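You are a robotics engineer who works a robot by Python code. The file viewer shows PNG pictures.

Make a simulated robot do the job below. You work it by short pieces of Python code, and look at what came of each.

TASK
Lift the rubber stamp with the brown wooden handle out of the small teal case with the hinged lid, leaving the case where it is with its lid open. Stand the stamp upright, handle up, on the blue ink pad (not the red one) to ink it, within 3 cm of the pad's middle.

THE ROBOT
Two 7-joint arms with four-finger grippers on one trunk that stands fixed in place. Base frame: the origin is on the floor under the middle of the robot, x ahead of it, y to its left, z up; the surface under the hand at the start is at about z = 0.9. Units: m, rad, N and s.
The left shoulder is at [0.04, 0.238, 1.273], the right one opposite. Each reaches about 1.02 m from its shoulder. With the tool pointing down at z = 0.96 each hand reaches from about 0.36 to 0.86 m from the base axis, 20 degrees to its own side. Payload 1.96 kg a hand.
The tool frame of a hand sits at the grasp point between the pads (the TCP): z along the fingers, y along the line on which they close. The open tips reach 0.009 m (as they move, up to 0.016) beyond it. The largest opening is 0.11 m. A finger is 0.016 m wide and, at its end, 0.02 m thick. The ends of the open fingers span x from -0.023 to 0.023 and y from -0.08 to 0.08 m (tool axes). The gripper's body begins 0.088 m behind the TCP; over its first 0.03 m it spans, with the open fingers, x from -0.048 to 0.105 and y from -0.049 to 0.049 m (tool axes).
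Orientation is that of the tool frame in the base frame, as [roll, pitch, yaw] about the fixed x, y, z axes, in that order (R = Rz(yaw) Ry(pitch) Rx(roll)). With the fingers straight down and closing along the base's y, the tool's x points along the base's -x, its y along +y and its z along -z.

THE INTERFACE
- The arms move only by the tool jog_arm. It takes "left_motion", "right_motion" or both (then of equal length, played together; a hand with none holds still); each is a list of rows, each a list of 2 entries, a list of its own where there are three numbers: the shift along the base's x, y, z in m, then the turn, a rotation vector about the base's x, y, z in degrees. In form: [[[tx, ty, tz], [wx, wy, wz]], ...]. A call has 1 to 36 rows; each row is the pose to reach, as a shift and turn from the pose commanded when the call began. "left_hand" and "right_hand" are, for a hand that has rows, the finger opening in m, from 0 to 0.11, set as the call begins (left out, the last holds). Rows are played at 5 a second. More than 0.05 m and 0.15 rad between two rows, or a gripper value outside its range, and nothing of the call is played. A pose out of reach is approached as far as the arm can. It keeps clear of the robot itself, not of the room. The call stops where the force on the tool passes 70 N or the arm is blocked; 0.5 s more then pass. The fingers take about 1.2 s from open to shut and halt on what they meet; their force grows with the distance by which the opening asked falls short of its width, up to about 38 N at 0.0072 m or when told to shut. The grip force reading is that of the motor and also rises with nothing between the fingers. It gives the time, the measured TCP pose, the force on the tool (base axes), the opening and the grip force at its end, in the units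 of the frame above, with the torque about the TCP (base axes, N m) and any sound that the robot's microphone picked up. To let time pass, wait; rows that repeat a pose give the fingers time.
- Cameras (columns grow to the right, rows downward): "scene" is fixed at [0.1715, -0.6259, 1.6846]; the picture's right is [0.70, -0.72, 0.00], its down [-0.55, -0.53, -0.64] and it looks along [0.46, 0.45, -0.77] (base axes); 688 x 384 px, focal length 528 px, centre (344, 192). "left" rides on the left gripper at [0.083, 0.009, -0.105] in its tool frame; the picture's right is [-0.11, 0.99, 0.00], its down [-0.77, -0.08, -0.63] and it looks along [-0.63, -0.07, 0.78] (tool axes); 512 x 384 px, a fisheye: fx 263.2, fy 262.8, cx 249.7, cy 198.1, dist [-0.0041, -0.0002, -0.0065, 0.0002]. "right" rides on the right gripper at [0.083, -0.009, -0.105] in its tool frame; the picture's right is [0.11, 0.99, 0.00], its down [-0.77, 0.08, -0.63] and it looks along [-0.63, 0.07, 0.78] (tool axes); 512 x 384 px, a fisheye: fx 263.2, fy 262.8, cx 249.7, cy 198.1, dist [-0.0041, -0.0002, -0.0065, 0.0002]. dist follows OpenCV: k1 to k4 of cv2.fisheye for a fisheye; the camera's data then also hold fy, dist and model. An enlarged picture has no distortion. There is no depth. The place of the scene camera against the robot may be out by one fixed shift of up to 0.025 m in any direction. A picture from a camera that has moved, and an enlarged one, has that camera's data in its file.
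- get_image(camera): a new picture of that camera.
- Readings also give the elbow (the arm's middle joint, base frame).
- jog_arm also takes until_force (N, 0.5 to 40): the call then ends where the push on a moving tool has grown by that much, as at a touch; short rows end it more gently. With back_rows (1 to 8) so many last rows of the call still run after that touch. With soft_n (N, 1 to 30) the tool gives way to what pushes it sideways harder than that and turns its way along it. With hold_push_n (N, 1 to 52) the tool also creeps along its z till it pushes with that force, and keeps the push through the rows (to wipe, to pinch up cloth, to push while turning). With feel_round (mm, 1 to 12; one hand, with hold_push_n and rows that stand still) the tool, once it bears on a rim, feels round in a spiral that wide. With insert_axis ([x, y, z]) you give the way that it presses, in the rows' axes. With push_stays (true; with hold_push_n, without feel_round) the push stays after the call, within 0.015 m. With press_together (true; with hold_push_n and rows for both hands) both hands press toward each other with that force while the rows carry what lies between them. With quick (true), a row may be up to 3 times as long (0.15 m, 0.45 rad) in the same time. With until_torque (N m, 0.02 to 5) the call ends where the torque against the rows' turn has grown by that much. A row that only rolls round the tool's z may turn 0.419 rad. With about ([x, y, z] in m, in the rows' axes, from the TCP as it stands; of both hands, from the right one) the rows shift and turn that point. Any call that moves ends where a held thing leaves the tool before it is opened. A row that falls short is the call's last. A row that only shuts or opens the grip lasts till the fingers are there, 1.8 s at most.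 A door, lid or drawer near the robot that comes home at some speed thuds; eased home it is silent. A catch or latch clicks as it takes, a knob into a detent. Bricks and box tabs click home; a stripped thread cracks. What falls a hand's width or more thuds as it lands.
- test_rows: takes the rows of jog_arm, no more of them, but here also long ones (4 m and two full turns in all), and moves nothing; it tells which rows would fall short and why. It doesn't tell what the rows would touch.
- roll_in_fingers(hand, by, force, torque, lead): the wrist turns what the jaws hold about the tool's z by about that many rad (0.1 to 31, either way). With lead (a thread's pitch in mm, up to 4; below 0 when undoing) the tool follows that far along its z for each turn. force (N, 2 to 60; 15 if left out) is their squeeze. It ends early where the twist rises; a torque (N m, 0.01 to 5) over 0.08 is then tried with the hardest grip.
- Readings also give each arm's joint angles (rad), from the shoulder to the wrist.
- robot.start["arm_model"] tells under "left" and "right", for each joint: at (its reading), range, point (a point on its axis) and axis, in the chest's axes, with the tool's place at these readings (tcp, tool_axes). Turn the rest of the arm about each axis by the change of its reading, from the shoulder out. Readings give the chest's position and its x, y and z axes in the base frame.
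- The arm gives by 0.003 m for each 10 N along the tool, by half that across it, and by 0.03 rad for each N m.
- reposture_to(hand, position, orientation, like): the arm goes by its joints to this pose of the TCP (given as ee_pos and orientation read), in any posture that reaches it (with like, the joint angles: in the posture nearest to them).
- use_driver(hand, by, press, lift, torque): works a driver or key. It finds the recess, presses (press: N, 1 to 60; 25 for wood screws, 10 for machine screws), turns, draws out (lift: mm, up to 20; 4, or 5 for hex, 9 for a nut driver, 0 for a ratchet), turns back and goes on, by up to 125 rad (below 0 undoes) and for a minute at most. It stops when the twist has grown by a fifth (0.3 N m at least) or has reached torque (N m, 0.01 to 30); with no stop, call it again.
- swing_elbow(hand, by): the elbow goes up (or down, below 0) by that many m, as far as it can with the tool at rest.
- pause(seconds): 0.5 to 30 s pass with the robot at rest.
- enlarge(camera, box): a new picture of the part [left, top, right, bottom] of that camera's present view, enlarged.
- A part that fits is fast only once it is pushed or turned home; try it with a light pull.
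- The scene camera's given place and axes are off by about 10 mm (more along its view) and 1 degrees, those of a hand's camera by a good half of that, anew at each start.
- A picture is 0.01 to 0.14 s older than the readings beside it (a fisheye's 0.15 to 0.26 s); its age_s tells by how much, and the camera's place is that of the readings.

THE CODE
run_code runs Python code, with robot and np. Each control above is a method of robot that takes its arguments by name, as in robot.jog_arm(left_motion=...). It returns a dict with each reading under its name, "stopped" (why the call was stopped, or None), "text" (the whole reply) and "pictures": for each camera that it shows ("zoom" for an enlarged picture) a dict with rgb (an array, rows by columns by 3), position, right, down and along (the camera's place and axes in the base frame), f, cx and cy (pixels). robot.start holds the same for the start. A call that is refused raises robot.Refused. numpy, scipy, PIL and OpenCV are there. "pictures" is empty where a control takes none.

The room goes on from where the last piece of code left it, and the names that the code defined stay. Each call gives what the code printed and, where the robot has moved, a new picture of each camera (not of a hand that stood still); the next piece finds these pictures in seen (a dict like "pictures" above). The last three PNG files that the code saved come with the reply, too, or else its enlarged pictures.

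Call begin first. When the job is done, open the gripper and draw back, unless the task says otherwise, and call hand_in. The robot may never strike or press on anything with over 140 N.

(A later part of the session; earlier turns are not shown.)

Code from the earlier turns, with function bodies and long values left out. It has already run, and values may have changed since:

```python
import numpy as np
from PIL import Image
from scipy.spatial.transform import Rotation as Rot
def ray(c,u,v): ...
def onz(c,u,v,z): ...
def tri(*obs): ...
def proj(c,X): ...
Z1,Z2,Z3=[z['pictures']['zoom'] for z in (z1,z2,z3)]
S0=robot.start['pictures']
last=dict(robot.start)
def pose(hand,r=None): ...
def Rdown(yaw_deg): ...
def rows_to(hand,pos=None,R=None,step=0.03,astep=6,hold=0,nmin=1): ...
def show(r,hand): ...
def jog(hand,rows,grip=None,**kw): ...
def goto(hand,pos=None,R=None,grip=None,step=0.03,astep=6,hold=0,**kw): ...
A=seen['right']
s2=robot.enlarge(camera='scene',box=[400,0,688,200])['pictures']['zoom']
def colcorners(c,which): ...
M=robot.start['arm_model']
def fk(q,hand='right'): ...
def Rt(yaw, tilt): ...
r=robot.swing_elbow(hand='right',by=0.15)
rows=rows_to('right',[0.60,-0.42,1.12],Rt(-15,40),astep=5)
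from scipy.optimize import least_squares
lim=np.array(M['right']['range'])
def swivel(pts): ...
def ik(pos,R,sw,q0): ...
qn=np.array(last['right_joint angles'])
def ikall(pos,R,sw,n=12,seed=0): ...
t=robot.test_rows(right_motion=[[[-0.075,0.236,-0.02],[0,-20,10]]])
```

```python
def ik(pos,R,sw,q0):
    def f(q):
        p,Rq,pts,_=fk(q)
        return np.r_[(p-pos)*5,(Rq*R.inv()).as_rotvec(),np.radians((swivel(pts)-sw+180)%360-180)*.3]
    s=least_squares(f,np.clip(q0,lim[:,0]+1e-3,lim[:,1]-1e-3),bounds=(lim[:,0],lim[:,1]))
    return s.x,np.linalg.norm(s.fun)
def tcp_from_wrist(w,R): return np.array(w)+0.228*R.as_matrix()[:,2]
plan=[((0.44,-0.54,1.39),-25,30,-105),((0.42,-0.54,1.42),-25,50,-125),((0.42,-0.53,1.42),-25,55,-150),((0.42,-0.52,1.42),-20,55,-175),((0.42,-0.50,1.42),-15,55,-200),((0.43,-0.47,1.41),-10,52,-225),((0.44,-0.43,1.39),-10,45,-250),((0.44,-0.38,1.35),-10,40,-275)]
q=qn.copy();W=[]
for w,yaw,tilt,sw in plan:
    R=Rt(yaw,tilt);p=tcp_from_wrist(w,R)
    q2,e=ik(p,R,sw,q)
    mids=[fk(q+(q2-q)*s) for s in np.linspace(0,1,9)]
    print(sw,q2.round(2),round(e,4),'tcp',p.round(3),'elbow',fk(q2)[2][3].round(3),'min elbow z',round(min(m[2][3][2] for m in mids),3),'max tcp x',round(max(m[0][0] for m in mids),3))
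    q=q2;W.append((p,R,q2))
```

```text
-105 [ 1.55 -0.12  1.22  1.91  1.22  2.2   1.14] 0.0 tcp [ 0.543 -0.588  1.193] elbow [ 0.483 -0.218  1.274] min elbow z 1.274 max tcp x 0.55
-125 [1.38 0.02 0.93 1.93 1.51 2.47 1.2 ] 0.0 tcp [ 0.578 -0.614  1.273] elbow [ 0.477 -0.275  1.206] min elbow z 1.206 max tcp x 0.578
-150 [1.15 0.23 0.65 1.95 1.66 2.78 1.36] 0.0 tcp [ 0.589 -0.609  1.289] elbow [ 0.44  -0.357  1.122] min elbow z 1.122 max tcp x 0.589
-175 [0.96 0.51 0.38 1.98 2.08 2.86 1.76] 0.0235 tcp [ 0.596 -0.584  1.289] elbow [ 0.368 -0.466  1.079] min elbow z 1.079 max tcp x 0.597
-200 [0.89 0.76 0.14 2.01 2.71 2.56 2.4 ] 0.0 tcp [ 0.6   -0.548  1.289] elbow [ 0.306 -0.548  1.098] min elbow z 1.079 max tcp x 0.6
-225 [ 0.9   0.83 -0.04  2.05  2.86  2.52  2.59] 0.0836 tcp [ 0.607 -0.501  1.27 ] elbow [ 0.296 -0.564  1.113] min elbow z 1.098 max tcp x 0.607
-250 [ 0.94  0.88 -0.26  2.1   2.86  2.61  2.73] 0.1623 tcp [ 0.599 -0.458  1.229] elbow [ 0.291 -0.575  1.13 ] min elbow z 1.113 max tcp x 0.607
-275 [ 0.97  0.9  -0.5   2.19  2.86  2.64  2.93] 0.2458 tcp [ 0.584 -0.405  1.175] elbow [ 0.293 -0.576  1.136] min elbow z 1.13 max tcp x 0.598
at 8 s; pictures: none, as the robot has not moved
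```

```python
W=[]
def add(q):
    qa=W[-1] if W else qn
    mids=[fk(qa+(q-qa)*s) for s in np.linspace(0,1,9)]
    p,R,pts,_=fk(q)
    print(len(W),q.round(2),'tcp',p.round(3),'z',R.as_matrix()[:,2].round(2),'elbow',pts[3].round(3),'wrist',pts[5].round(3),'sw',round(swivel(pts)),'min el z',round(min(m[2][3][2] for m in mids),3),'max x',round(max(m[0][0] for m in mids),3))
    W.append(q)
R=Rt(-25,30);qa,e=ik(tcp_from_wrist((0.42,-0.54,1.37),R),R,-110,qn);add(qa)
qb,e=ik(tcp_from_wrist((0.42,-0.54,1.37),R),R,-110,np.r_[qa[:4],-0.36,-2.2,-0.44]);print(e)
for s in (.25,.5,.75,1):add(qa+(qb-qa)*s)
q=qb
plan=[((0.42,-0.54,1.42),-25,52,-130),((0.42,-0.53,1.43),-25,60,-160),((0.42,-0.51,1.43),-20,60,-190),((0.43,-0.47,1.41),-10,55,-220),((0.44,-0.43,1.39),-10,48,-250),((0.44,-0.38,1.33),-10,40,-275)]
for w,yaw,tilt,sw in plan:
    R=Rt(yaw,tilt);q,e=ik(tcp_from_wrist(w,R),R,sw,q);print('  e',round(e,4));add(q)
for nm,pos,R in [('above',[0.465,-0.185,1.1],Rt(-10,20)),('grasp',[0.465,-0.185,0.96],Rt(-10,20)),('place',[0.762,-0.40,0.97],Rt(-10,20))]:
    for sw in (50,80):
        q,e=ik(np.array(pos),R,sw,q);print(nm,sw,q.round(2),round(e,4))
```

```text
0 [ 1.46 -0.09  1.18  1.98  1.19  2.34  1.02] tcp [ 0.523 -0.588  1.173] z [ 0.45 -0.21 -0.87] elbow [ 0.482 -0.228  1.236] wrist [ 0.42 -0.54  1.37] sw -110 min el z 1.236 max x 0.542
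7.303291664917402e-11
1 [ 1.46 -0.09  1.18  1.98  0.84  1.17  0.67] tcp [ 0.302 -0.695  1.252] z [-0.52 -0.68 -0.52] elbow [ 0.482 -0.228  1.236] wrist [ 0.42 -0.54  1.37] sw -110 min el z 1.236 max x 0.523
2 [ 1.46 -0.09  1.18  1.98  0.49  0.    0.32] tcp [ 0.358 -0.741  1.458] z [-0.27 -0.88  0.39] elbow [ 0.482 -0.228  1.236] wrist [ 0.42 -0.54  1.37] sw -110 min el z 1.236 max x 0.358
3 [ 1.46 -0.09  1.18  1.98  0.14 -1.17 -0.03] tcp [ 0.565 -0.714  1.395] z [ 0.64 -0.76  0.11] elbow [ 0.482 -0.228  1.236] wrist [ 0.42 -0.54  1.37] sw -110 min el z 1.236 max x 0.565
4 [ 1.46 -0.09  1.18  1.98 -0.21 -2.34 -0.38] tcp [ 0.523 -0.588  1.173] z [ 0.45 -0.21 -0.87] elbow [ 0.482 -0.228  1.236] wrist [ 0.42 -0.54  1.37] sw -110 min el z 1.236 max x 0.59
  e 0.0
5 [ 1.33  0.06  0.87  1.93  0.43 -2.52  0.11] tcp [ 0.583 -0.616  1.28 ] z [ 0.71 -0.33 -0.62] elbow [ 0.472 -0.291  1.186] wrist [ 0.42 -0.54  1.42] sw -130 min el z 1.186 max x 0.583
  e 0.0
6 [ 1.1   0.34  0.54  1.94  1.03 -2.66  0.74] tcp [ 0.599 -0.613  1.316] z [ 0.78 -0.37 -0.5 ] elbow [ 0.419 -0.401  1.11 ] wrist [ 0.42 -0.53  1.43] sw -160 min el z 1.11 max x 0.599
  e 0.0
7 [ 0.94  0.66  0.23  1.98  1.43 -2.57  1.18] tcp [ 0.606 -0.578  1.316] z [ 0.81 -0.3  -0.5 ] elbow [ 0.338 -0.515  1.095] wrist [ 0.42 -0.51  1.43] sw 170 min el z 1.095 max x 0.606
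  e 0.0
8 [ 0.9   0.97 -0.14  2.04  1.57 -2.17  1.3 ] tcp [ 0.614 -0.502  1.279] z [ 0.81 -0.14 -0.57] elbow [ 0.26  -0.6    1.139] wrist [ 0.43 -0.47  1.41] sw 140 min el z 1.095 max x 0.616
  e 0.0
9 [ 1.32  1.23 -0.91  2.09  1.58 -1.8   1.48] tcp [ 0.607 -0.459  1.237] z [ 0.73 -0.13 -0.67] elbow [ 0.211 -0.647  1.249] wrist [ 0.44 -0.43  1.39] sw 110 min el z 1.139 max x 0.62
  e 0.0
10 [ 2.01  1.21 -1.93  2.19  1.5  -1.49  1.68] tcp [ 0.584 -0.405  1.155] z [ 0.63 -0.11 -0.77] elbow [ 0.214 -0.641  1.341] wrist [ 0.44 -0.38  1.33] sw 85 min el z 1.249 max x 0.609
above 50 [ 2.32  0.53 -2.37  2.4   1.71 -1.16  2.27] 0.0
above 80 [ 1.86  0.74 -1.77  2.4   1.94 -1.81  2.41] 0.0
grasp 50 [ 1.97  0.49 -2.43  2.37  1.3  -1.23  2.55] 0.0
grasp 80 [ 1.54  0.72 -1.87  2.37  1.54 -1.78  2.45] 0.0
place 50 [ 1.86  0.64 -2.42  1.3   1.97 -0.87  1.02] 0.0
place 80 [ 1.54  0.78 -1.77  1.3   1.72 -1.29  1.14] 0.0
at 8 s; pictures: none, as the robot has not moved
```

```python
W=[]
R=Rt(-25,30);w0=(0.38,-0.56,1.37)
qa,e=ik(tcp_from_wrist(w0,R),R,-110,qn);add(qa)
qb,e=ik(tcp_from_wrist(w0,R),R,-110,np.r_[qa[:4],-0.36,-2.2,-0.44])
for s in (.125,.25,.375,.5,.625,.75,.875,1):add(qa+(qb-qa)*s)
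q=qb
plan=[((0.39,-0.55,1.42),-25,52,-130),((0.40,-0.53,1.44),-25,60,-160),((0.40,-0.51,1.44),-20,60,-190),((0.41,-0.47,1.42),-10,55,-220),((0.43,-0.43,1.39),-10,50,-245),((0.44,-0.40,1.36),-10,45,-262),((0.44,-0.37,1.33),-10,40,-280)]
for w,yaw,tilt,sw in plan:
    R=Rt(yaw,tilt);q,e=ik(tcp_from_wrist(w,R),R,sw,q);assert e<1e-3;add(q)
def repo(q):
    p,R,_,_=fk(q)
    r=robot.reposture_to(hand='right',position=p.tolist(),orientation=R.as_euler('xyz').tolist(),like=[float(x) for x in q])
    last.update({k:v for k,v in r.items() if k!='pictures'});show(r,'right')
    err=np.abs(np.array(r['right_joint angles'])-q).max()
    print('   q',r['right_joint angles'],'err',round(err,3),[l for l in r['text'].split('\n') if 'leant' in l or 'sound' in l or 'heard' in l])
    return r['stopped'] is None and err<0.35 and 'leant' not in r['text']
r=goto('right',[0.50,-0.50,1.15],grip=0.02,step=0.02)
ok=repo(W[0])
```

```text
0 [ 1.46 -0.02  1.18  2.03  1.1   2.46  0.83] tcp [ 0.483 -0.608  1.173] z [ 0.45 -0.21 -0.87] elbow [ 0.482 -0.259  1.235] wrist [ 0.38 -0.56  1.37] sw -110 min el z 1.235 max x 0.54
1 [ 1.46 -0.02  1.18  2.03  0.95  1.84  0.67] tcp [ 0.346 -0.652  1.164] z [-0.15 -0.4  -0.9 ] elbow [ 0.482 -0.259  1.235] wrist [ 0.38 -0.56  1.37] sw -110 min el z 1.235 max x 0.483
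2 [ 1.46 -0.02  1.18  2.03  0.8   1.23  0.52] tcp [ 0.243 -0.691  1.244] z [-0.6  -0.58 -0.55] elbow [ 0.482 -0.259  1.235] wrist [ 0.38 -0.56  1.37] sw -110 min el z 1.235 max x 0.346
3 [ 1.46 -0.02  1.18  2.03  0.64  0.61  0.37] tcp [ 0.223 -0.725  1.365] z [-0.69 -0.72 -0.02] elbow [ 0.482 -0.259  1.235] wrist [ 0.38 -0.56  1.37] sw -110 min el z 1.235 max x 0.243
4 [ 1.46 -0.02  1.18  2.03  0.49  0.    0.21] tcp [ 0.292 -0.751  1.458] z [-0.38 -0.84  0.39] elbow [ 0.482 -0.259  1.235] wrist [ 0.38 -0.56  1.37] sw -110 min el z 1.235 max x 0.292
5 [ 1.46 -0.02  1.18  2.03  0.33 -0.61  0.06] tcp [ 0.411 -0.762  1.472] z [ 0.13 -0.88  0.45] elbow [ 0.482 -0.259  1.235] wrist [ 0.38 -0.56  1.37] sw -110 min el z 1.235 max x 0.411
6 [ 1.46 -0.02  1.18  2.03  0.18 -1.23 -0.1 ] tcp [ 0.512 -0.744  1.398] z [ 0.58 -0.81  0.12] elbow [ 0.482 -0.259  1.235] wrist [ 0.38 -0.56  1.37] sw -110 min el z 1.235 max x 0.512
7 [ 1.46 -0.02  1.18  2.03  0.02 -1.84 -0.25] tcp [ 0.541 -0.69   1.276] z [ 0.71 -0.57 -0.41] elbow [ 0.482 -0.259  1.235] wrist [ 0.38 -0.56  1.37] sw -110 min el z 1.235 max x 0.543
8 [ 1.46 -0.02  1.18  2.03 -0.13 -2.46 -0.41] tcp [ 0.483 -0.608  1.173] z [ 0.45 -0.21 -0.87] elbow [ 0.482 -0.259  1.235] wrist [ 0.38 -0.56  1.37] sw -110 min el z 1.235 max x 0.541
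9 [ 1.32  0.11  0.88  1.99  0.59 -2.7   0.21] tcp [ 0.553 -0.626  1.28 ] z [ 0.71 -0.33 -0.62] elbow [ 0.469 -0.31   1.185] wrist [ 0.39 -0.55  1.42] sw -130 min el z 1.185 max x 0.553
10 [ 1.11  0.36  0.54  1.98  1.22 -2.86  0.92] tcp [ 0.579 -0.613  1.326] z [ 0.78 -0.37 -0.5 ] elbow [ 0.418 -0.411  1.116] wrist [ 0.4  -0.53  1.44] sw -160 min el z 1.116 max x 0.579
11 [ 0.95  0.69  0.24  2.02  1.57 -2.69  1.3 ] tcp [ 0.586 -0.578  1.326] z [ 0.81 -0.3  -0.5 ] elbow [ 0.332 -0.525  1.102] wrist [ 0.4  -0.51  1.44] sw 170 min el z 1.102 max x 0.586
12 [ 0.9   1.   -0.11  2.09  1.65 -2.22  1.36] tcp [ 0.594 -0.502  1.289] z [ 0.81 -0.14 -0.57] elbow [ 0.251 -0.608  1.146] wrist [ 0.41 -0.47  1.42] sw 140 min el z 1.102 max x 0.595
13 [ 1.17  1.2  -0.7   2.12  1.57 -1.87  1.48] tcp [ 0.602 -0.46   1.243] z [ 0.75 -0.13 -0.64] elbow [ 0.215 -0.643  1.225] wrist [ 0.43 -0.43  1.39] sw 115 min el z 1.146 max x 0.604
14 [ 1.64  1.25 -1.4   2.15  1.53 -1.66  1.59] tcp [ 0.599 -0.428  1.199] z [ 0.7  -0.12 -0.71] elbow [ 0.21  -0.648  1.29 ] wrist [ 0.44 -0.4   1.36] sw 98 min el z 1.225 max x 0.605
15 [ 2.15  1.16 -2.11  2.2   1.47 -1.42  1.72] tcp [ 0.584 -0.395  1.155] z [ 0.63 -0.11 -0.77] elbow [ 0.219 -0.632  1.369] wrist [ 0.44 -0.37  1.33] sw 80 min el z 1.29 max x 0.599
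right t 9.2 stopped None pos [0.5002, -0.499, 1.148] ori [-3.139, -0.015, 2.792] F [-0.7, 0.2, -0.5] T [0.04, 0.0, -0.03] w 0.0211 gf 4.4 elbow [0.4743, -0.1613, 1.3102]
right t 10.5 stopped None pos [0.483, -0.6084, 1.1732] ori [-3.14, 0.525, 2.703] F [-0.1, -0.1, 0.1] T [0.04, 0.01, 0.01] w 0.0211 gf 3.9 elbow [0.481, -0.2581, 1.2355]
   q [1.457, -0.024, 1.18, 2.032, 1.108, 2.454, 0.836] err 0.007 []
at 11 s; pictures: scene, right
```

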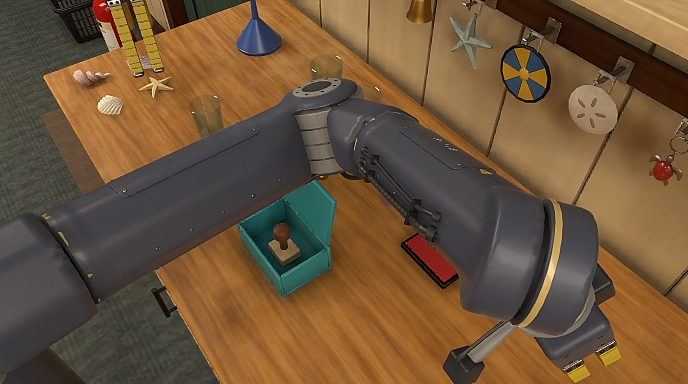

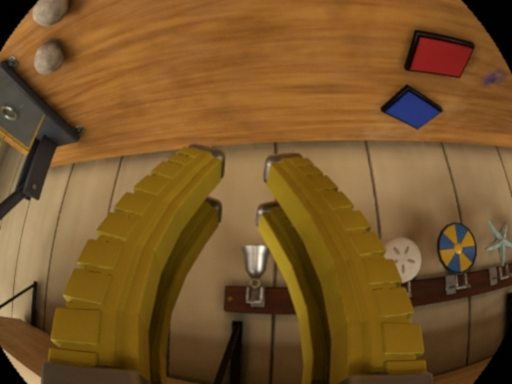

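```python
D=seen['right']
for i in range(1,10):
    ok=repo(W[i])
    if i==4: E4=robot.get_image(camera='right')['pictures']['right']
    if not ok: print('halt at',i);break
Image.fromarray(E4['rgb']).save('e4.png')
```

```text
right t 12.2 stopped None pos [0.346, -0.6522, 1.1639] ori [-2.709, -0.102, 3.006] F [1.1, 0.6, -0.4] T [0.01, 0.01, 0.02] w 0.0211 gf 5.2 elbow [0.4819, -0.2605, 1.2364]
   q [1.454, -0.021, 1.18, 2.032, 0.951, 1.85, 0.672] err 0.005 []
right t 13.7 stopped None pos [0.2421, -0.6903, 1.2449] ori [-2.56, -0.841, -3.099] F [-0.1, 0.0, 0.3] T [-0.02, 0.01, -0.03] w 0.0211 gf 4.2 elbow [0.4854, -0.2559, 1.2475]
   q [1.487, -0.031, 1.208, 2.032, 0.787, 1.192, 0.548] err 0.038 []
right t 15.5 stopped None pos [0.2241, -0.7248, 1.3649] ori [1.745, -1.456, -0.932] F [0.0, -0.4, 0.1] T [0.01, 0.0, -0.02] w 0.0211 gf 4.6 elbow [0.4835, -0.237, 1.3011]
   q [1.609, -0.073, 1.335, 2.03, 0.258, 0.48, 0.78] err 0.414 []
halt at 3
Traceback (most recent call last):
  File "code14", line 7, in <module>
    Image.fromarray(E4['rgb']).save('e4.png')
                    ^^
NameError: name 'E4' is not defined
at 15 s; pictures: scene, right
```

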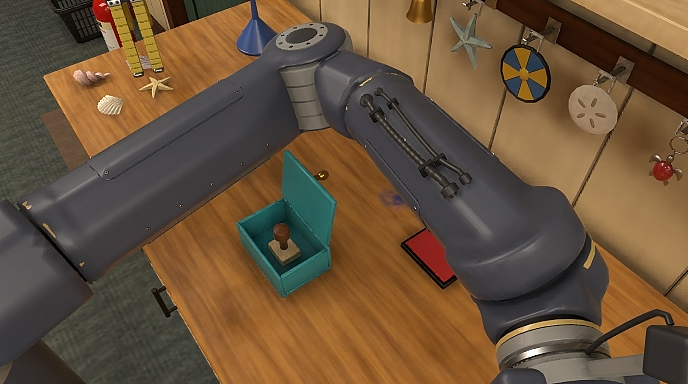

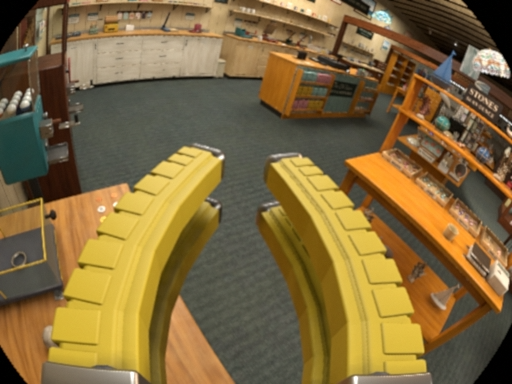

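```python
def repo(q,tol=0.6):
    p,R,_,_=fk(q)
    r=robot.reposture_to(hand='right',position=p.tolist(),orientation=R.as_euler('xyz').tolist(),like=[float(x) for x in q])
    last.update({k:v for k,v in r.items() if k!='pictures'});show(r,'right')
    err=np.abs(np.array(r['right_joint angles'])-q).max()
    print('   q',r['right_joint angles'],'err',round(err,3),[l for l in r['text'].split('\n') if 'leant' in l or 'sound' in l or 'heard' in l])
    return r['stopped'] is None and err<tol and 'leant' not in r['text']
for i in (5,6,7,8,9):
    if not repo(W[i]): print('halt at',i);break
```

```text
right t 18.2 stopped None pos [0.4092, -0.7617, 1.4713] ori [1.102, 0.089, 0.107] F [-0.1, 0.0, -0.2] T [0.01, 0.0, 0.02] w 0.0211 gf 4.5 elbow [0.4668, -0.2292, 1.3996]
   q [1.859, -0.099, 1.581, 2.032, 0.86, -0.871, -0.672] err 0.73 []
halt at 5
at 18 s; pictures: scene, right
```

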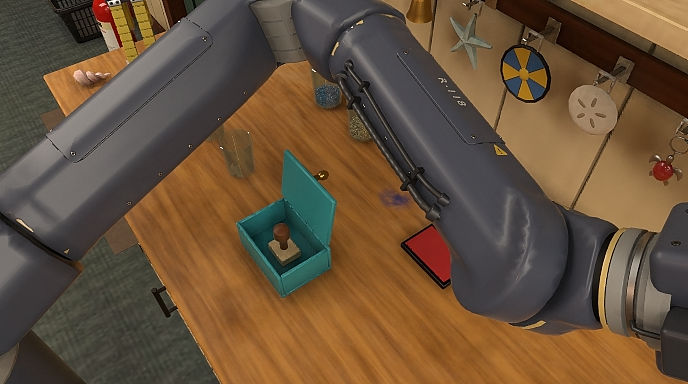

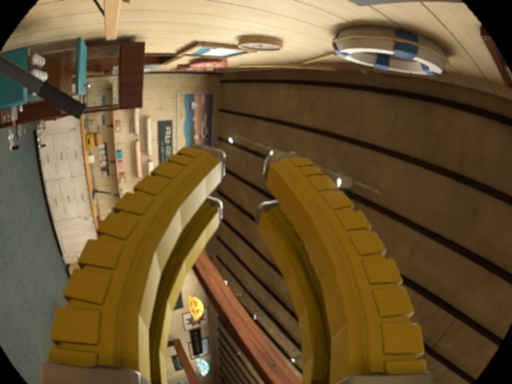

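```python
r=robot.pause(seconds=0.5);last.update({k:v for k,v in r.items() if k!='pictures'});show(r,'right');print(r['right_joint angles'])
qc=np.array(r['right_joint angles'])
if abs(qc[5]+0.871)<0.1:
    for i in (6,7,8,9):
        if not repo(W[i]): print('halt at',i);break
```

```text
right t 18.7 stopped None pos [0.4114, -0.7618, 1.472] ori [1.102, 0.089, 0.108] F [0.3, -0.1, 0.3] T [0.0, -0.02, 0.02] w 0.0211 gf 4.5 elbow [0.4668, -0.2292, 1.3996]
[1.857, -0.099, 1.581, 2.032, 0.86, -0.873, -0.67]
right t 20.3 stopped None pos [0.5103, -0.744, 1.398] ori [1.391, 0.823, 0.491] F [0.2, 0.0, 0.2] T [0.04, 0.01, 0.01] w 0.0211 gf 4.4 elbow [0.4609, -0.2267, 1.4089]
   q [1.881, -0.099, 1.602, 2.032, 0.276, -1.162, -0.756] err 0.659 []
halt at 6
at 20 s; pictures: scene, right
```

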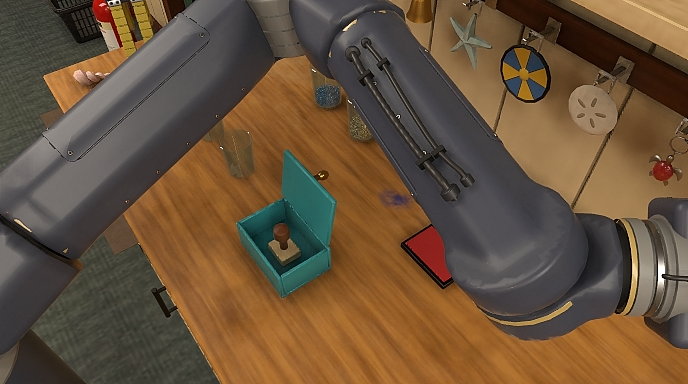

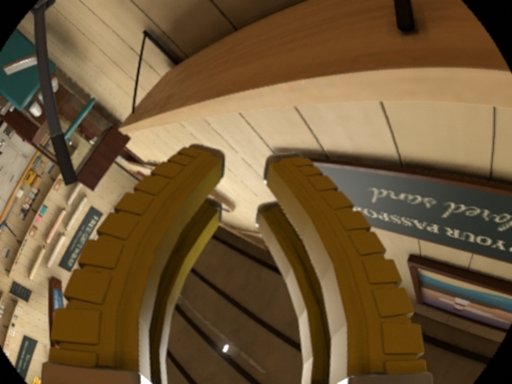

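```python
SH1=seen['right']
for i in (7,8):
    if not repo(W[i],tol=1.0): print('halt at',i);break
    if i==7: SH2=robot.get_image(camera='right')['pictures']['right']
Image.fromarray(SH2['rgb']).save('sh2.png')
```

```text
right t 21.7 stopped None pos [0.5406, -0.6905, 1.2754] ori [2.613, 1.069, 1.874] F [0.5, -0.7, -0.5] T [-0.01, 0.02, -0.01] w 0.0211 gf 5.2 elbow [0.4817, -0.2328, 1.3206]
   q [1.669, -0.086, 1.391, 2.032, -0.154, -1.632, -0.576] err 0.325 []
right t 23.5 stopped None pos [0.4821, -0.6082, 1.1726] ori [-3.136, 0.524, 2.703] F [-0.2, -0.5, 0.4] T [-0.01, 0.02, -0.01] w 0.0211 gf 4.3 elbow [0.4818, -0.2564, 1.2423]
   q [1.473, -0.033, 1.199, 2.035, -0.183, -2.405, -0.456] err 0.054 []
at 24 s; pictures: scene, right, sh2.png
```

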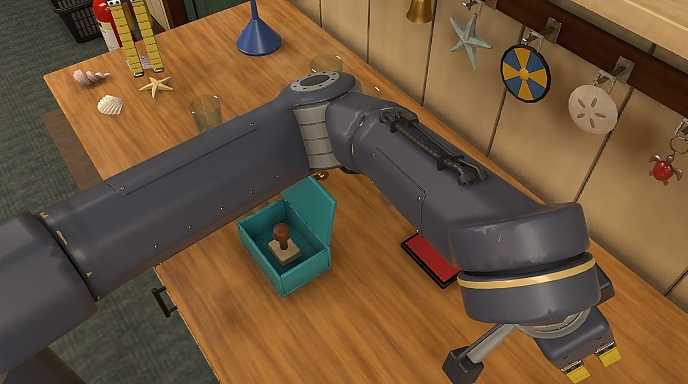

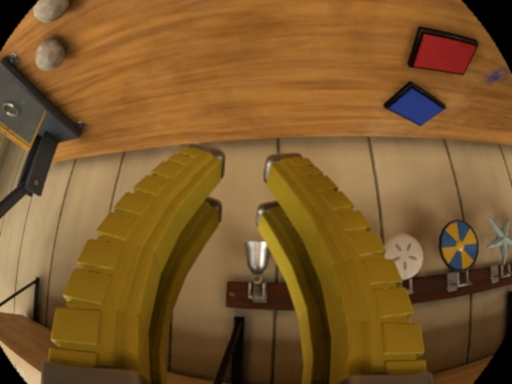

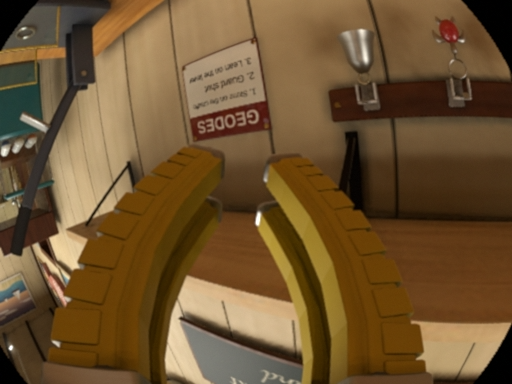

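```python
for i in (9,10,11,12):
    if not repo(W[i],tol=0.7): print('halt at',i);break
```

```text
right t 24.8 stopped None pos [0.5543, -0.6266, 1.2795] ori [-3.138, 0.904, 2.706] F [0.6, -1.2, 0.6] T [0.03, -0.01, 0.04] w 0.0211 gf 4.6 elbow [0.4799, -0.2288, 1.3235]
   q [1.658, -0.087, 1.243, 1.984, -0.182, -2.073, -0.618] err 0.824 []
halt at 9
at 25 s; pictures: scene, right
```

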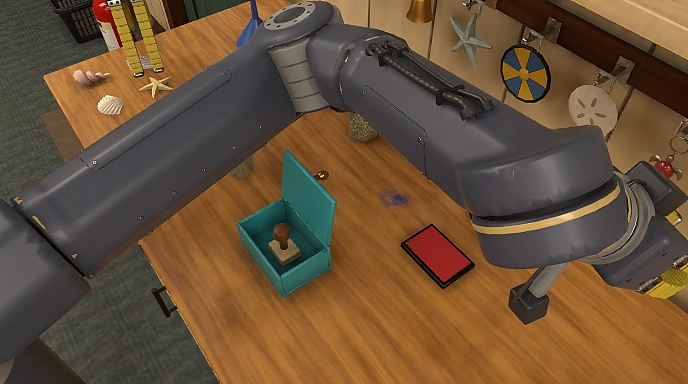

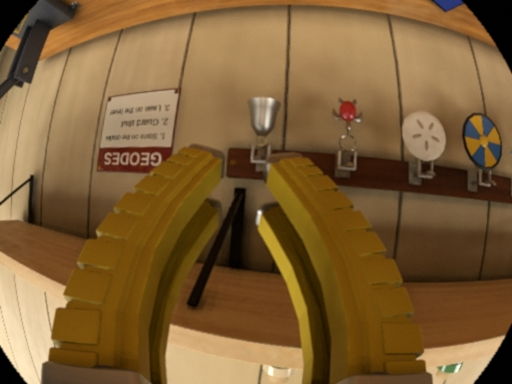

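```python
robot.pause(seconds=0.5)
SH3=robot.get_image(camera='right')['pictures']['right']
Image.fromarray(SH3['rgb']).resize((1024,768)).save('sh3.png')
def plane_of(c,pts):
    ds=np.array([ray(c,*p)[1] for p in pts]);n=np.linalg.svd(ds)[2][-1];return n,n@np.array(c['position'])
planes=[plane_of(SH3,[(0,250),(45,282),(175,324),(295,343),(420,346),(510,335)]),plane_of(SH2,[(188,276),(285,300),(420,320),(510,322)]),plane_of(SH1,[(122,124),(200,98),(300,75),(400,68),(510,70)]),plane_of(s2,[(925/2,0),(1376/2,232/2)])]
for y in (-0.8,-0.6,-0.4,-0.2):
    Am=np.array([[n[0],n[2]] for n,d in planes]);b=np.array([d-n[1]*y for n,d in planes])
    print(y,np.linalg.lstsq(Am,b,rcond=None)[0],np.linalg.lstsq(Am[:3],b[:3],rcond=None)[0])
print('dollar',tri((SH3,424,136),(A,263,373),(D,402,260)))
print('wheel',tri((SH3,482,141),(D,457,248),(S0['right'],453,312)))
```

```text
-0.8 [0.612  1.4108] [0.5857 1.3927]
-0.6 [0.6442 1.4103] [0.6271 1.3985]
-0.4 [0.6764 1.4097] [0.6686 1.4043]
-0.2 [0.7086 1.4092] [0.71   1.4101]
dollar (array([ 0.8348, -0.4577,  1.1685]), [0.004085759399446272, 0.007142225316223259, 0.0034053665809411797])
wheel (array([ 0.8651, -0.3293,  1.1501]), [0.001050865244447778, 0.0006220917488577399, 0.0014196326717020736])
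at 25 s; pictures: scene, sh3.png
```

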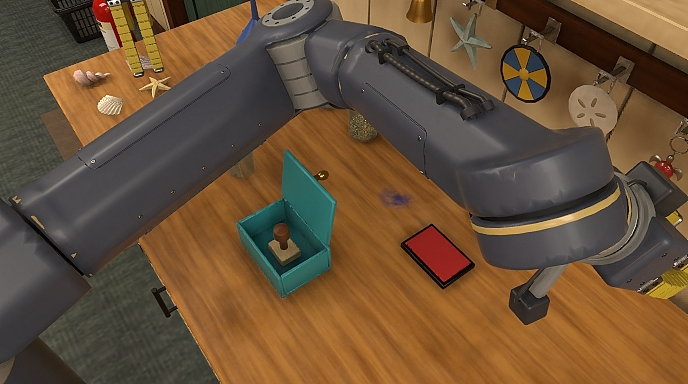

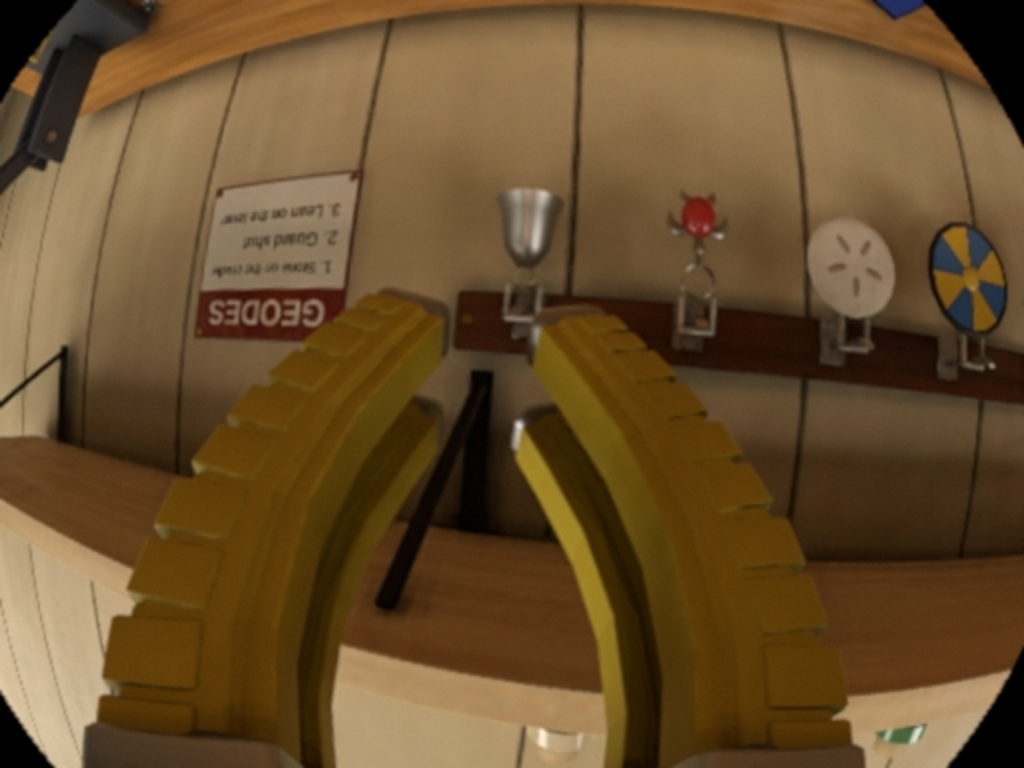

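```python
qn=np.array(last['right_joint angles']);W=[];q=qn.copy()
plan=[((0.41,-0.59,1.40),-42,65,-130),((0.41,-0.59,1.40),-42,68,-160),((0.41,-0.58,1.40),-38,68,-190),((0.42,-0.53,1.40),-25,65,-218),((0.44,-0.46,1.38),-12,55,-243),((0.44,-0.40,1.35),-10,45,-262),((0.44,-0.37,1.33),-10,40,-280)]
for w,yaw,tilt,sw in plan:
    R=Rt(yaw,tilt);q,e=ik(tcp_from_wrist(w,R),R,sw,q);assert e<1e-3;add(q)
ok=repo(W[0],tol=0.7)
if ok: ok=repo(W[1],tol=0.7)
```

```text
0 [ 1.3   0.16  0.93  1.87  0.14 -1.93 -0.13] tcp [ 0.564 -0.728  1.304] z [ 0.67 -0.61 -0.42] elbow [ 0.462 -0.334  1.174] wrist [ 0.41 -0.59  1.4 ] sw -130 min el z 1.174 max x 0.564
1 [ 1.03  0.42  0.63  1.87  0.53 -2.09  0.39] tcp [ 0.567 -0.731  1.315] z [ 0.69 -0.62 -0.37] elbow [ 0.393 -0.437  1.091] wrist [ 0.41 -0.59  1.4 ] sw -160 min el z 1.091 max x 0.567
2 [ 0.82  0.73  0.36  1.89  0.91 -2.12  0.87] tcp [ 0.577 -0.71   1.315] z [ 0.73 -0.57 -0.37] elbow [ 0.296 -0.543  1.076] wrist [ 0.41 -0.58  1.4 ] sw 170 min el z 1.075 max x 0.577
3 [ 0.77  1.01  0.02  1.97  1.23 -1.98  1.18] tcp [ 0.607 -0.617  1.304] z [ 0.82 -0.38 -0.42] elbow [ 0.226 -0.614  1.127] wrist [ 0.42 -0.53  1.4 ] sw 142 min el z 1.076 max x 0.607
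4 [ 1.04  1.21 -0.58  2.06  1.42 -1.76  1.36] tcp [ 0.623 -0.499  1.249] z [ 0.8  -0.17 -0.57] elbow [ 0.205 -0.645  1.208] wrist [ 0.44 -0.46  1.38] sw 117 min el z 1.127 max x 0.628
5 [ 1.59  1.25 -1.37  2.16  1.51 -1.65  1.59] tcp [ 0.599 -0.428  1.189] z [ 0.7  -0.12 -0.71] elbow [ 0.21  -0.648  1.283] wrist [ 0.44 -0.4   1.35] sw 98 min el z 1.208 max x 0.623
6 [ 2.15  1.16 -2.11  2.2   1.47 -1.42  1.72] tcp [ 0.584 -0.395  1.155] z [ 0.63 -0.11 -0.77] elbow [ 0.219 -0.632  1.369] wrist [ 0.44 -0.37  1.33] sw 80 min el z 1.283 max x 0.599
right t 26.8 stopped None pos [0.5642, -0.7278, 1.3055] ori [-3.14, 1.133, 2.409] F [-0.1, -0.3, 1.0] T [0.02, -0.01, -0.01] w 0.0211 gf 3.8 elbow [0.4815, -0.2621, 1.3247]
   q [1.67, -0.023, 1.325, 1.868, -0.262, -1.529, -0.742] err 0.611 []
right t 27.6 stopped None pos [0.5667, -0.7324, 1.315] ori [3.139, 1.185, 2.404] F [0.3, -0.7, -0.4] T [-0.03, 0.0, 0.0] w 0.0211 gf 4.5 elbow [0.4787, -0.2557, 1.3427]
   q [1.709, -0.03, 1.368, 1.869, -0.246, -1.466, -0.826] err 1.219 []
at 28 s; pictures: scene, right
```

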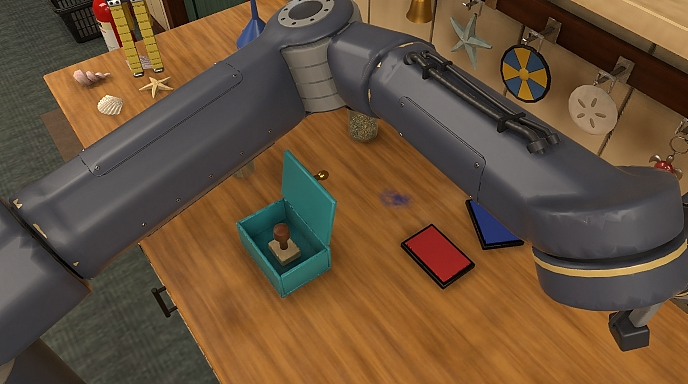

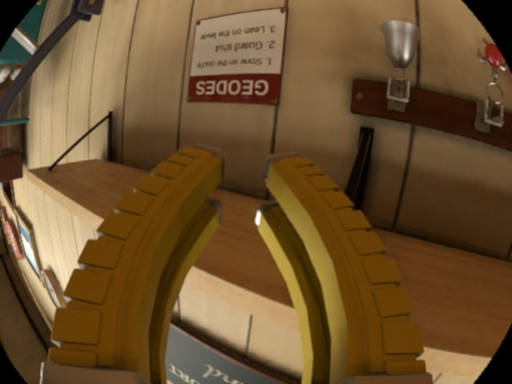

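```python
def swing(by):
    r=robot.swing_elbow(hand='right',by=by);last.update({k:v for k,v in r.items() if k!='pictures'});show(r,'right')
    q=np.array(r['right_joint angles']);print('   q',q,'sw',round(swivel(fk(q)[2])),[l for l in r['text'].split('\n') if 'leant' in l or 'sound' in l or 'reach' in l])
    return r
r=swing(-0.15)
if r['stopped'] is None: r=swing(-0.13)
```

```text
right t 29.1 stopped None pos [0.5675, -0.7322, 1.314] ori [3.141, 1.185, 2.404] F [-0.4, -0.9, -0.3] T [0.0, 0.0, 0.02] w 0.0211 gf 4.3 elbow [0.467, -0.3206, 1.1938]
   q [ 1.34   0.126  0.974  1.869  0.093 -1.833 -0.237] sw -126 []
right t 30.5 stopped None pos [0.5672, -0.7326, 1.3135] ori [-3.138, 1.185, 2.406] F [-0.4, -0.5, -0.1] T [-0.01, -0.01, 0.04] w 0.0211 gf 4.3 elbow [0.3715, -0.4691, 1.0788]
   q [ 0.967  0.501  0.555  1.869  0.614 -2.112  0.531] sw -168 ['right hand out of reach, approached as far as the arm can: row 1']
at 30 s; pictures: scene
```

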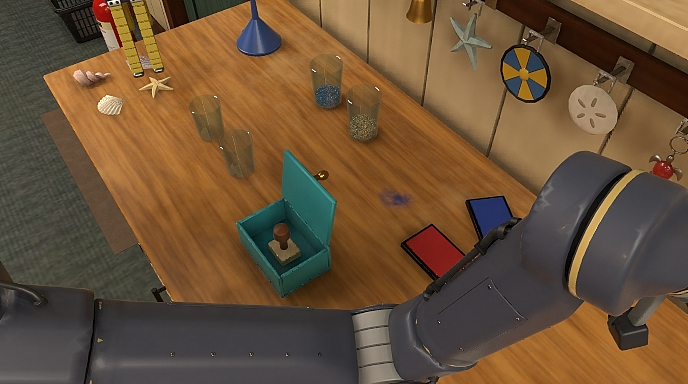

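```python
def st():
    q=np.array(last['right_joint angles']);print('   q',q,'sw',round(swivel(fk(q)[2])))
R=Rt(-30,68);r=goto('right',tcp_from_wrist((0.42,-0.51,1.40),R),R,step=0.025);st()
if r['stopped'] is None and r['right_elbow'][2]>1.04:
    R=Rt(-15,65);r=goto('right',tcp_from_wrist((0.43,-0.42,1.40),R),R,step=0.025);st()
```

```text
right t 31.9 stopped None pos [0.6039, -0.6156, 1.3162] ori [-3.132, 1.191, 2.625] F [0.8, 0.4, -0.4] T [0.02, 0.0, -0.01] w 0.0211 gf 3.7 elbow [0.4101, -0.3878, 1.0766]
   q [ 1.014  0.305  0.531  2.014  0.737 -2.3    0.531] sw -162
right t 33.6 stopped None pos [0.6283, -0.4715, 1.3042] ori [3.127, 1.133, 2.88] F [0.4, 0.1, -0.5] T [0.0, -0.01, 0.04] w 0.0211 gf 4.6 elbow [0.4484, -0.2596, 1.0969]
   q [ 1.1    0.005  0.559  2.129  0.897 -2.63   0.557] sw -151
at 34 s; pictures: scene, right
```

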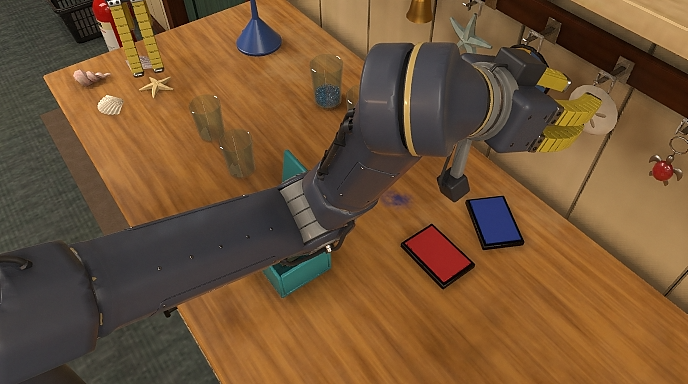

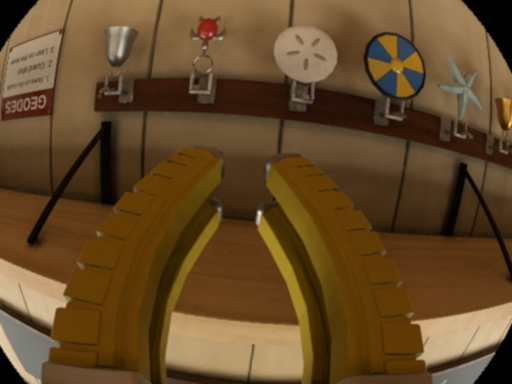

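```python
print(r['text'])
SH4=seen['right']
R=Rt(-30,68);r=goto('right',tcp_from_wrist((0.41,-0.51,1.41),R),R,step=0.02);st()
R=Rt(-42,68);r=goto('right',tcp_from_wrist((0.41,-0.59,1.40),R),R,step=0.025);st()
print([l for l in r['text'].split('\n') if 'leant' in l or 'sound' in l])
z1b=robot.enlarge(camera='scene',box=[220,140,370,310])['pictures']['zoom']
Image.fromarray(np.vstack([Z1['rgb'],z1b['rgb']])).save('cmp.png')
```

```text
t: 33.6
left_ee_pos: [0.4473, 0.1296, 1.1906]
left_orientation: [-3.141, 0.0, 2.705]
left_wrist_force: [-0.5, 1.2, -0.1]
left_torque: [0.02, 0.02, -0.04]
left_grip_width: 0.11
left_gripper_force: 0.0
left_joint angles: [2.032, 0.62, -1.721, 2.135, -1.744, 1.782, -2.662]
left_elbow: [0.3812, 0.469, 1.4362]
right_ee_pos: [0.6283, -0.4715, 1.3042]
right_orientation: [3.127, 1.133, 2.88]
right_wrist_force: [0.4, 0.1, -0.5]
right_torque: [0.0, -0.01, 0.04]
right_grip_width: 0.0211
right_gripper_force: 4.6
right_joint angles: [1.1, 0.005, 0.559, 2.129, 0.897, -2.63, 0.557]
right_elbow: [0.4484, -0.2596, 1.0969]
right joints allow a turn about the tool's z of: [3.665, -4.363]
chest position: [-0.0005, -0.0001, 1.2723]
chest axes: [[1.0, -0.0001, 0.0001], [0.0001, 1.0, 0.0], [-0.0001, 0.0, 1.0]]
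stops so far: 1
right t 35.7 stopped None pos [0.5925, -0.6158, 1.3236] ori [-3.136, 1.183, 2.614] F [-1.0, -0.1, 0.1] T [0.03, -0.02, 0.04] w 0.0211 gf 4.5 elbow [0.414, -0.3878, 1.0889]
   q [ 1.04   0.305  0.539  2.026  0.763 -2.367  0.553] sw -161
right t 37.4 stopped None pos [0.5683, -0.7305, 1.3149] ori [3.131, 1.187, 2.403] F [0.1, 0.1, -0.4] T [0.02, 0.03, -0.02] w 0.0211 gf 3.9 elbow [0.368, -0.4674, 1.0758]
   q [ 0.963  0.506  0.555  1.868  0.63  -2.112  0.538] sw -168
[]
at 37 s; pictures: scene, right, cmp.png
```

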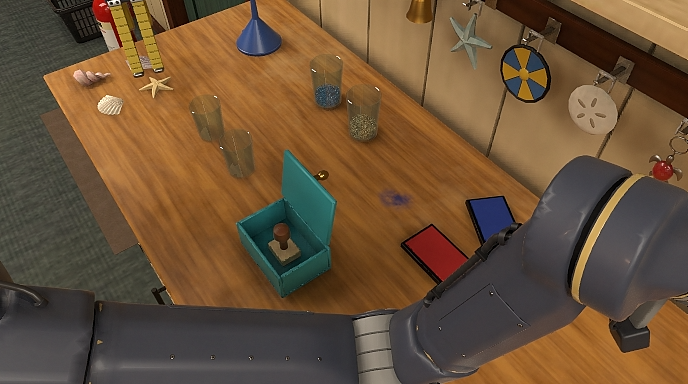

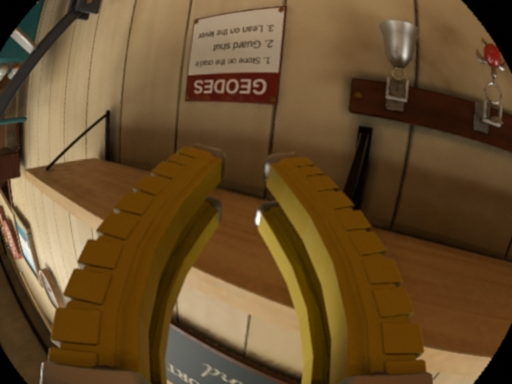

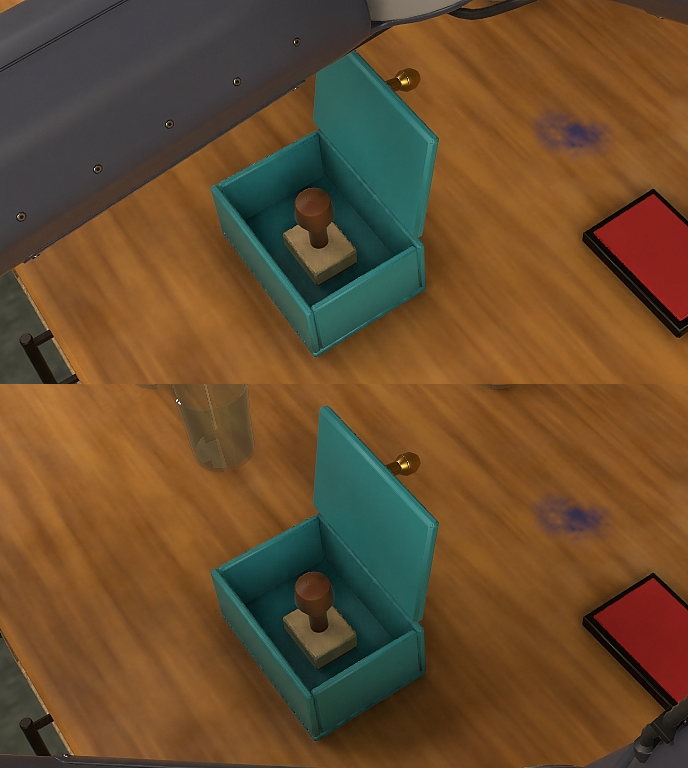

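```python
qn=np.array(last['right_joint angles'])
R=Rt(-20,45);p=tcp_from_wrist((0.44,-0.46,1.33),R)
qT,e=ik(p,R,92,np.array([1.59,1.25,-1.37,2.16,1.51,-1.65,1.59]));print(qT,e,p)
for s in np.linspace(0,1,11):
    P,Rq,pts,_=fk(qn+(qT-qn)*s);print(round(s,1),'tcp',P.round(3),'elbow',pts[3].round(3),'wrist',pts[5].round(3),round(swivel(pts)))
# what a least-change controller would do with a turn about the shoulder-wrist line
def track(q,p1,R1,n=30):
    p0,R0,_,_=fk(q);out=[]
    for i in range(1,n+1):
        pt=p0+(p1-p0)*i/n;Rg=Rot.from_rotvec((R1*R0.inv()).as_rotvec()*i/n)*R0
        for _ in range(3):
            P,Rq,pts,ax=fk(q);J=np.vstack([np.cross(ax,P-pts).T,ax.T])
            q=q+np.linalg.pinv(J)@np.r_[pt-P,(Rg*Rq.inv()).as_rotvec()]
        out.append(q)
    return out
R=Rt(-15,65);o=track(qn,tcp_from_wrist((0.43,-0.42,1.40),R),R);print('model check',o[-1],swivel(fk(o[-1])[2]))
```

```text
[ 1.8348  1.3562 -1.7117  2.086   1.4184 -1.5304  1.6052] 3.7951052371634697e-13 [ 0.5915 -0.5151  1.1688]
0.0 tcp [ 0.568 -0.732  1.313] elbow [ 0.367 -0.468  1.079] wrist [ 0.411 -0.59   1.399] -168
0.1 tcp [ 0.599 -0.675  1.411] elbow [ 0.369 -0.494  1.12 ] wrist [ 0.42  -0.541  1.458] -179
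0.2 tcp [ 0.621 -0.61   1.479] elbow [ 0.365 -0.518  1.158] wrist [ 0.427 -0.492  1.497] 169
0.3 tcp [ 0.638 -0.546  1.514] elbow [ 0.355 -0.541  1.193] wrist [ 0.432 -0.448  1.517] 156
0.4 tcp [ 0.652 -0.493  1.519] elbow [ 0.34  -0.562  1.225] wrist [ 0.439 -0.413  1.52 ] 144
0.5 tcp [ 0.664 -0.457  1.496] elbow [ 0.319 -0.583  1.252] wrist [ 0.446 -0.391  1.509] 132
0.6 tcp [ 0.671 -0.44   1.453] elbow [ 0.294 -0.602  1.274] wrist [ 0.454 -0.383  1.487] 121
0.7 tcp [ 0.671 -0.443  1.394] elbow [ 0.265 -0.62   1.29 ] wrist [ 0.459 -0.388  1.457] 112
0.8 tcp [ 0.658 -0.461  1.324] elbow [ 0.233 -0.637  1.3  ] wrist [ 0.459 -0.405  1.419] 104
0.9 tcp [ 0.632 -0.488  1.248] elbow [ 0.199 -0.651  1.304] wrist [ 0.454 -0.43   1.377] 98
1.0 tcp [ 0.591 -0.515  1.169] elbow [ 0.163 -0.664  1.301] wrist [ 0.44 -0.46  1.33] 92
model check [ 1.0877  0.0211  0.5381  2.1248  0.8903 -2.6113  0.5674] -152.3154055717529
at 37 s; pictures: none, as the robot has not moved
```

```python
res=[]
for w in [(0.41,-0.59,1.40),(0.36,-0.64,1.40),(0.32,-0.66,1.40)]:
  for yaw in (-42,-15,-70):
    for tilt in (68,):
      for roll in (-60,0,60):
        R=Rt(yaw,tilt)*Rot.from_euler('z',roll,degrees=True);p=tcp_from_wrist(w,R)
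        o=track(qn,p,R,n=10);pts=fk(o[-1])[2]
        print(w,yaw,tilt,roll,'sw',round(swivel(pts)%360),'q',o[-1].round(2),'tcp',p.round(2),'elbow',pts[3].round(2))
```

```text
(0.41, -0.59, 1.4) -42 68 -60 sw 164 q [ 0.78  0.82  0.32  1.87  0.9  -2.08 -0.09] tcp [ 0.57 -0.73  1.31] elbow [ 0.27 -0.57  1.09]
(0.41, -0.59, 1.4) -42 68 0 sw 192 q [ 0.96  0.51  0.55  1.87  0.63 -2.11  0.54] tcp [ 0.57 -0.73  1.31] elbow [ 0.37 -0.47  1.08]
(0.41, -0.59, 1.4) -42 68 60 sw 217 q [ 1.17  0.27  0.79  1.87  0.32 -1.99  1.14] tcp [ 0.57 -0.73  1.31] elbow [ 0.44 -0.38  1.13]
(0.41, -0.59, 1.4) -15 68 -60 sw 168 q [ 0.8   0.77  0.35  1.87  1.26 -2.02 -0.32] tcp [ 0.61 -0.64  1.31] elbow [ 0.28 -0.56  1.08]
(0.41, -0.59, 1.4) -15 68 0 sw 203 q [ 1.05  0.4   0.65  1.87  1.09 -2.36  0.43] tcp [ 0.61 -0.64  1.31] elbow [ 0.4  -0.43  1.1 ]
(0.41, -0.59, 1.4) -15 68 60 sw 233 q [ 1.32  0.14  0.95  1.87  0.7  -2.37  1.  ] tcp [ 0.61 -0.64  1.31] elbow [ 0.47 -0.33  1.18]
(0.41, -0.59, 1.4) -70 68 -60 sw 163 q [ 0.78  0.83  0.31  1.87  0.6  -2.3   0.16] tcp [ 0.48 -0.79  1.31] elbow [ 0.27 -0.57  1.09]
(0.41, -0.59, 1.4) -70 68 0 sw 185 q [ 0.92  0.57  0.5   1.87  0.23 -2.1   0.75] tcp [ 0.48 -0.79  1.31] elbow [ 0.35 -0.49  1.08]
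(0.41, -0.59, 1.4) -70 68 60 sw 208 q [ 1.1   0.34  0.7   1.87 -0.11 -1.82  1.36] tcp [ 0.48 -0.79  1.31] elbow [ 0.42 -0.41  1.11]
(0.36, -0.64, 1.4) -42 68 -60 sw 166 q [ 0.69  0.88  0.49  1.86  0.98 -2.05 -0.19] tcp [ 0.52 -0.78  1.31] elbow [ 0.23 -0.59  1.08]
(0.36, -0.64, 1.4) -42 68 0 sw 195 q [ 0.95  0.59  0.67  1.86  0.74 -2.14  0.47] tcp [ 0.52 -0.78  1.31] elbow [ 0.35 -0.5   1.08]
(0.36, -0.64, 1.4) -42 68 60 sw 221 q [ 1.2   0.36  0.89  1.86  0.42 -2.06  1.06] tcp [ 0.52 -0.78  1.31] elbow [ 0.43 -0.42  1.14]
(0.36, -0.64, 1.4) -15 68 -60 sw 171 q [ 0.73  0.83  0.52  1.86  1.38 -2.06 -0.39] tcp [ 0.56 -0.69  1.31] elbow [ 0.25 -0.58  1.08]
(0.36, -0.64, 1.4) -15 68 0 sw 208 q [ 1.07  0.47  0.78  1.86  1.24 -2.51  0.43] tcp [ 0.56 -0.69  1.31] elbow [ 0.39 -0.46  1.11]
(0.36, -0.64, 1.4) -15 68 60 sw 241 q [ 1.4   0.22  1.07  1.86  0.78 -2.52  0.95] tcp [ 0.56 -0.69  1.31] elbow [ 0.46 -0.37  1.22]
(0.36, -0.64, 1.4) -70 68 -60 sw 163 q [ 0.66  0.92  0.47  1.86  0.67 -2.22  0.07] tcp [ 0.43 -0.84  1.31] elbow [ 0.22 -0.6   1.09]
(0.36, -0.64, 1.4) -70 68 0 sw 187 q [ 0.88  0.66  0.62  1.86  0.32 -2.07  0.67] tcp [ 0.43 -0.84  1.31] elbow [ 0.32 -0.53  1.08]
(0.36, -0.64, 1.4) -70 68 60 sw 211 q [ 1.1   0.44  0.8   1.86 -0.01 -1.83  1.27] tcp [ 0.43 -0.84  1.31] elbow [ 0.4  -0.45  1.12]
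(0.32, -0.66, 1.4) -42 68 -60 sw 170 q [ 0.63  0.89  0.62  1.88  1.04 -2.09 -0.25] tcp [ 0.48 -0.8   1.31] elbow [ 0.22 -0.6   1.08]
(0.32, -0.66, 1.4) -42 68 0 sw 199 q [ 0.95  0.62  0.76  1.88  0.81 -2.22  0.43] tcp [ 0.48 -0.8   1.31] elbow [ 0.34 -0.51  1.09]
(0.32, -0.66, 1.4) -42 68 60 sw 225 q [ 1.23  0.4   0.95  1.88  0.48 -2.14  1.02] tcp [ 0.48 -0.8   1.31] elbow [ 0.42 -0.44  1.16]
(0.32, -0.66, 1.4) -15 68 -60 sw 175 q [ 0.69  0.85  0.64  1.88  1.47 -2.14 -0.4 ] tcp [ 0.52 -0.71  1.31] elbow [ 0.24 -0.58  1.07]
(0.32, -0.66, 1.4) -15 68 0 sw 215 q [ 1.12  0.48  0.87  1.88  1.39 -2.72  0.5 ] tcp [ 0.52 -0.71  1.31] elbow [ 0.39 -0.47  1.12]
(0.32, -0.66, 1.4) -15 68 60 sw 249 q [ 1.49  0.26  1.15  1.88  0.81 -2.66  0.92] tcp [ 0.52 -0.71  1.31] elbow [ 0.46 -0.38  1.25]
(0.32, -0.66, 1.4) -70 68 -60 sw 166 q [ 0.58  0.94  0.61  1.88  0.71 -2.2   0.01] tcp [ 0.39 -0.86  1.31] elbow [ 0.2  -0.61  1.08]
(0.32, -0.66, 1.4) -70 68 0 sw 190 q [ 0.85  0.7   0.71  1.88  0.39 -2.09  0.62] tcp [ 0.39 -0.86  1.31] elbow [ 0.3  -0.54  1.08]
(0.32, -0.66, 1.4) -70 68 60 sw 214 q [ 1.1   0.49  0.86  1.88  0.06 -1.86  1.2 ] tcp [ 0.39 -0.86  1.31] elbow [ 0.39 -0.47  1.12]
at 37 s; pictures: none, as the robot has not moved
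```

```python
R=Rt(-42,68)*Rot.from_euler('z',-60,degrees=True);p=tcp_from_wrist((0.40,-0.585,1.40),R)
r=goto('right',p,R);st()
sw=swivel(fk(np.array(last['right_joint angles']))[2])
if r['stopped'] is None and 0<sw<174:
    r=swing(0.12)
```

```text
right t 40.0 stopped None pos [0.5581, -0.7289, 1.3146] ori [-2.005, 0.477, -2.516] F [0.0, 0.0, -0.1] T [0.0, 0.02, -0.02] w 0.0211 gf 4.5 elbow [0.2682, -0.566, 1.0828]
   q [ 0.766  0.81   0.347  1.902  0.915 -2.115 -0.096] sw 165
right t 41.7 stopped None pos [0.5583, -0.7289, 1.3148] ori [-2.004, 0.48, -2.514] F [0.8, 0.4, 0.9] T [-0.01, 0.02, -0.01] w 0.0211 gf 4.1 elbow [0.1296, -0.6663, 1.2028]
   q [ 0.599  1.323 -0.028  1.902  1.089 -1.772  0.34 ] sw 123 []
at 42 s; pictures: scene, right
```

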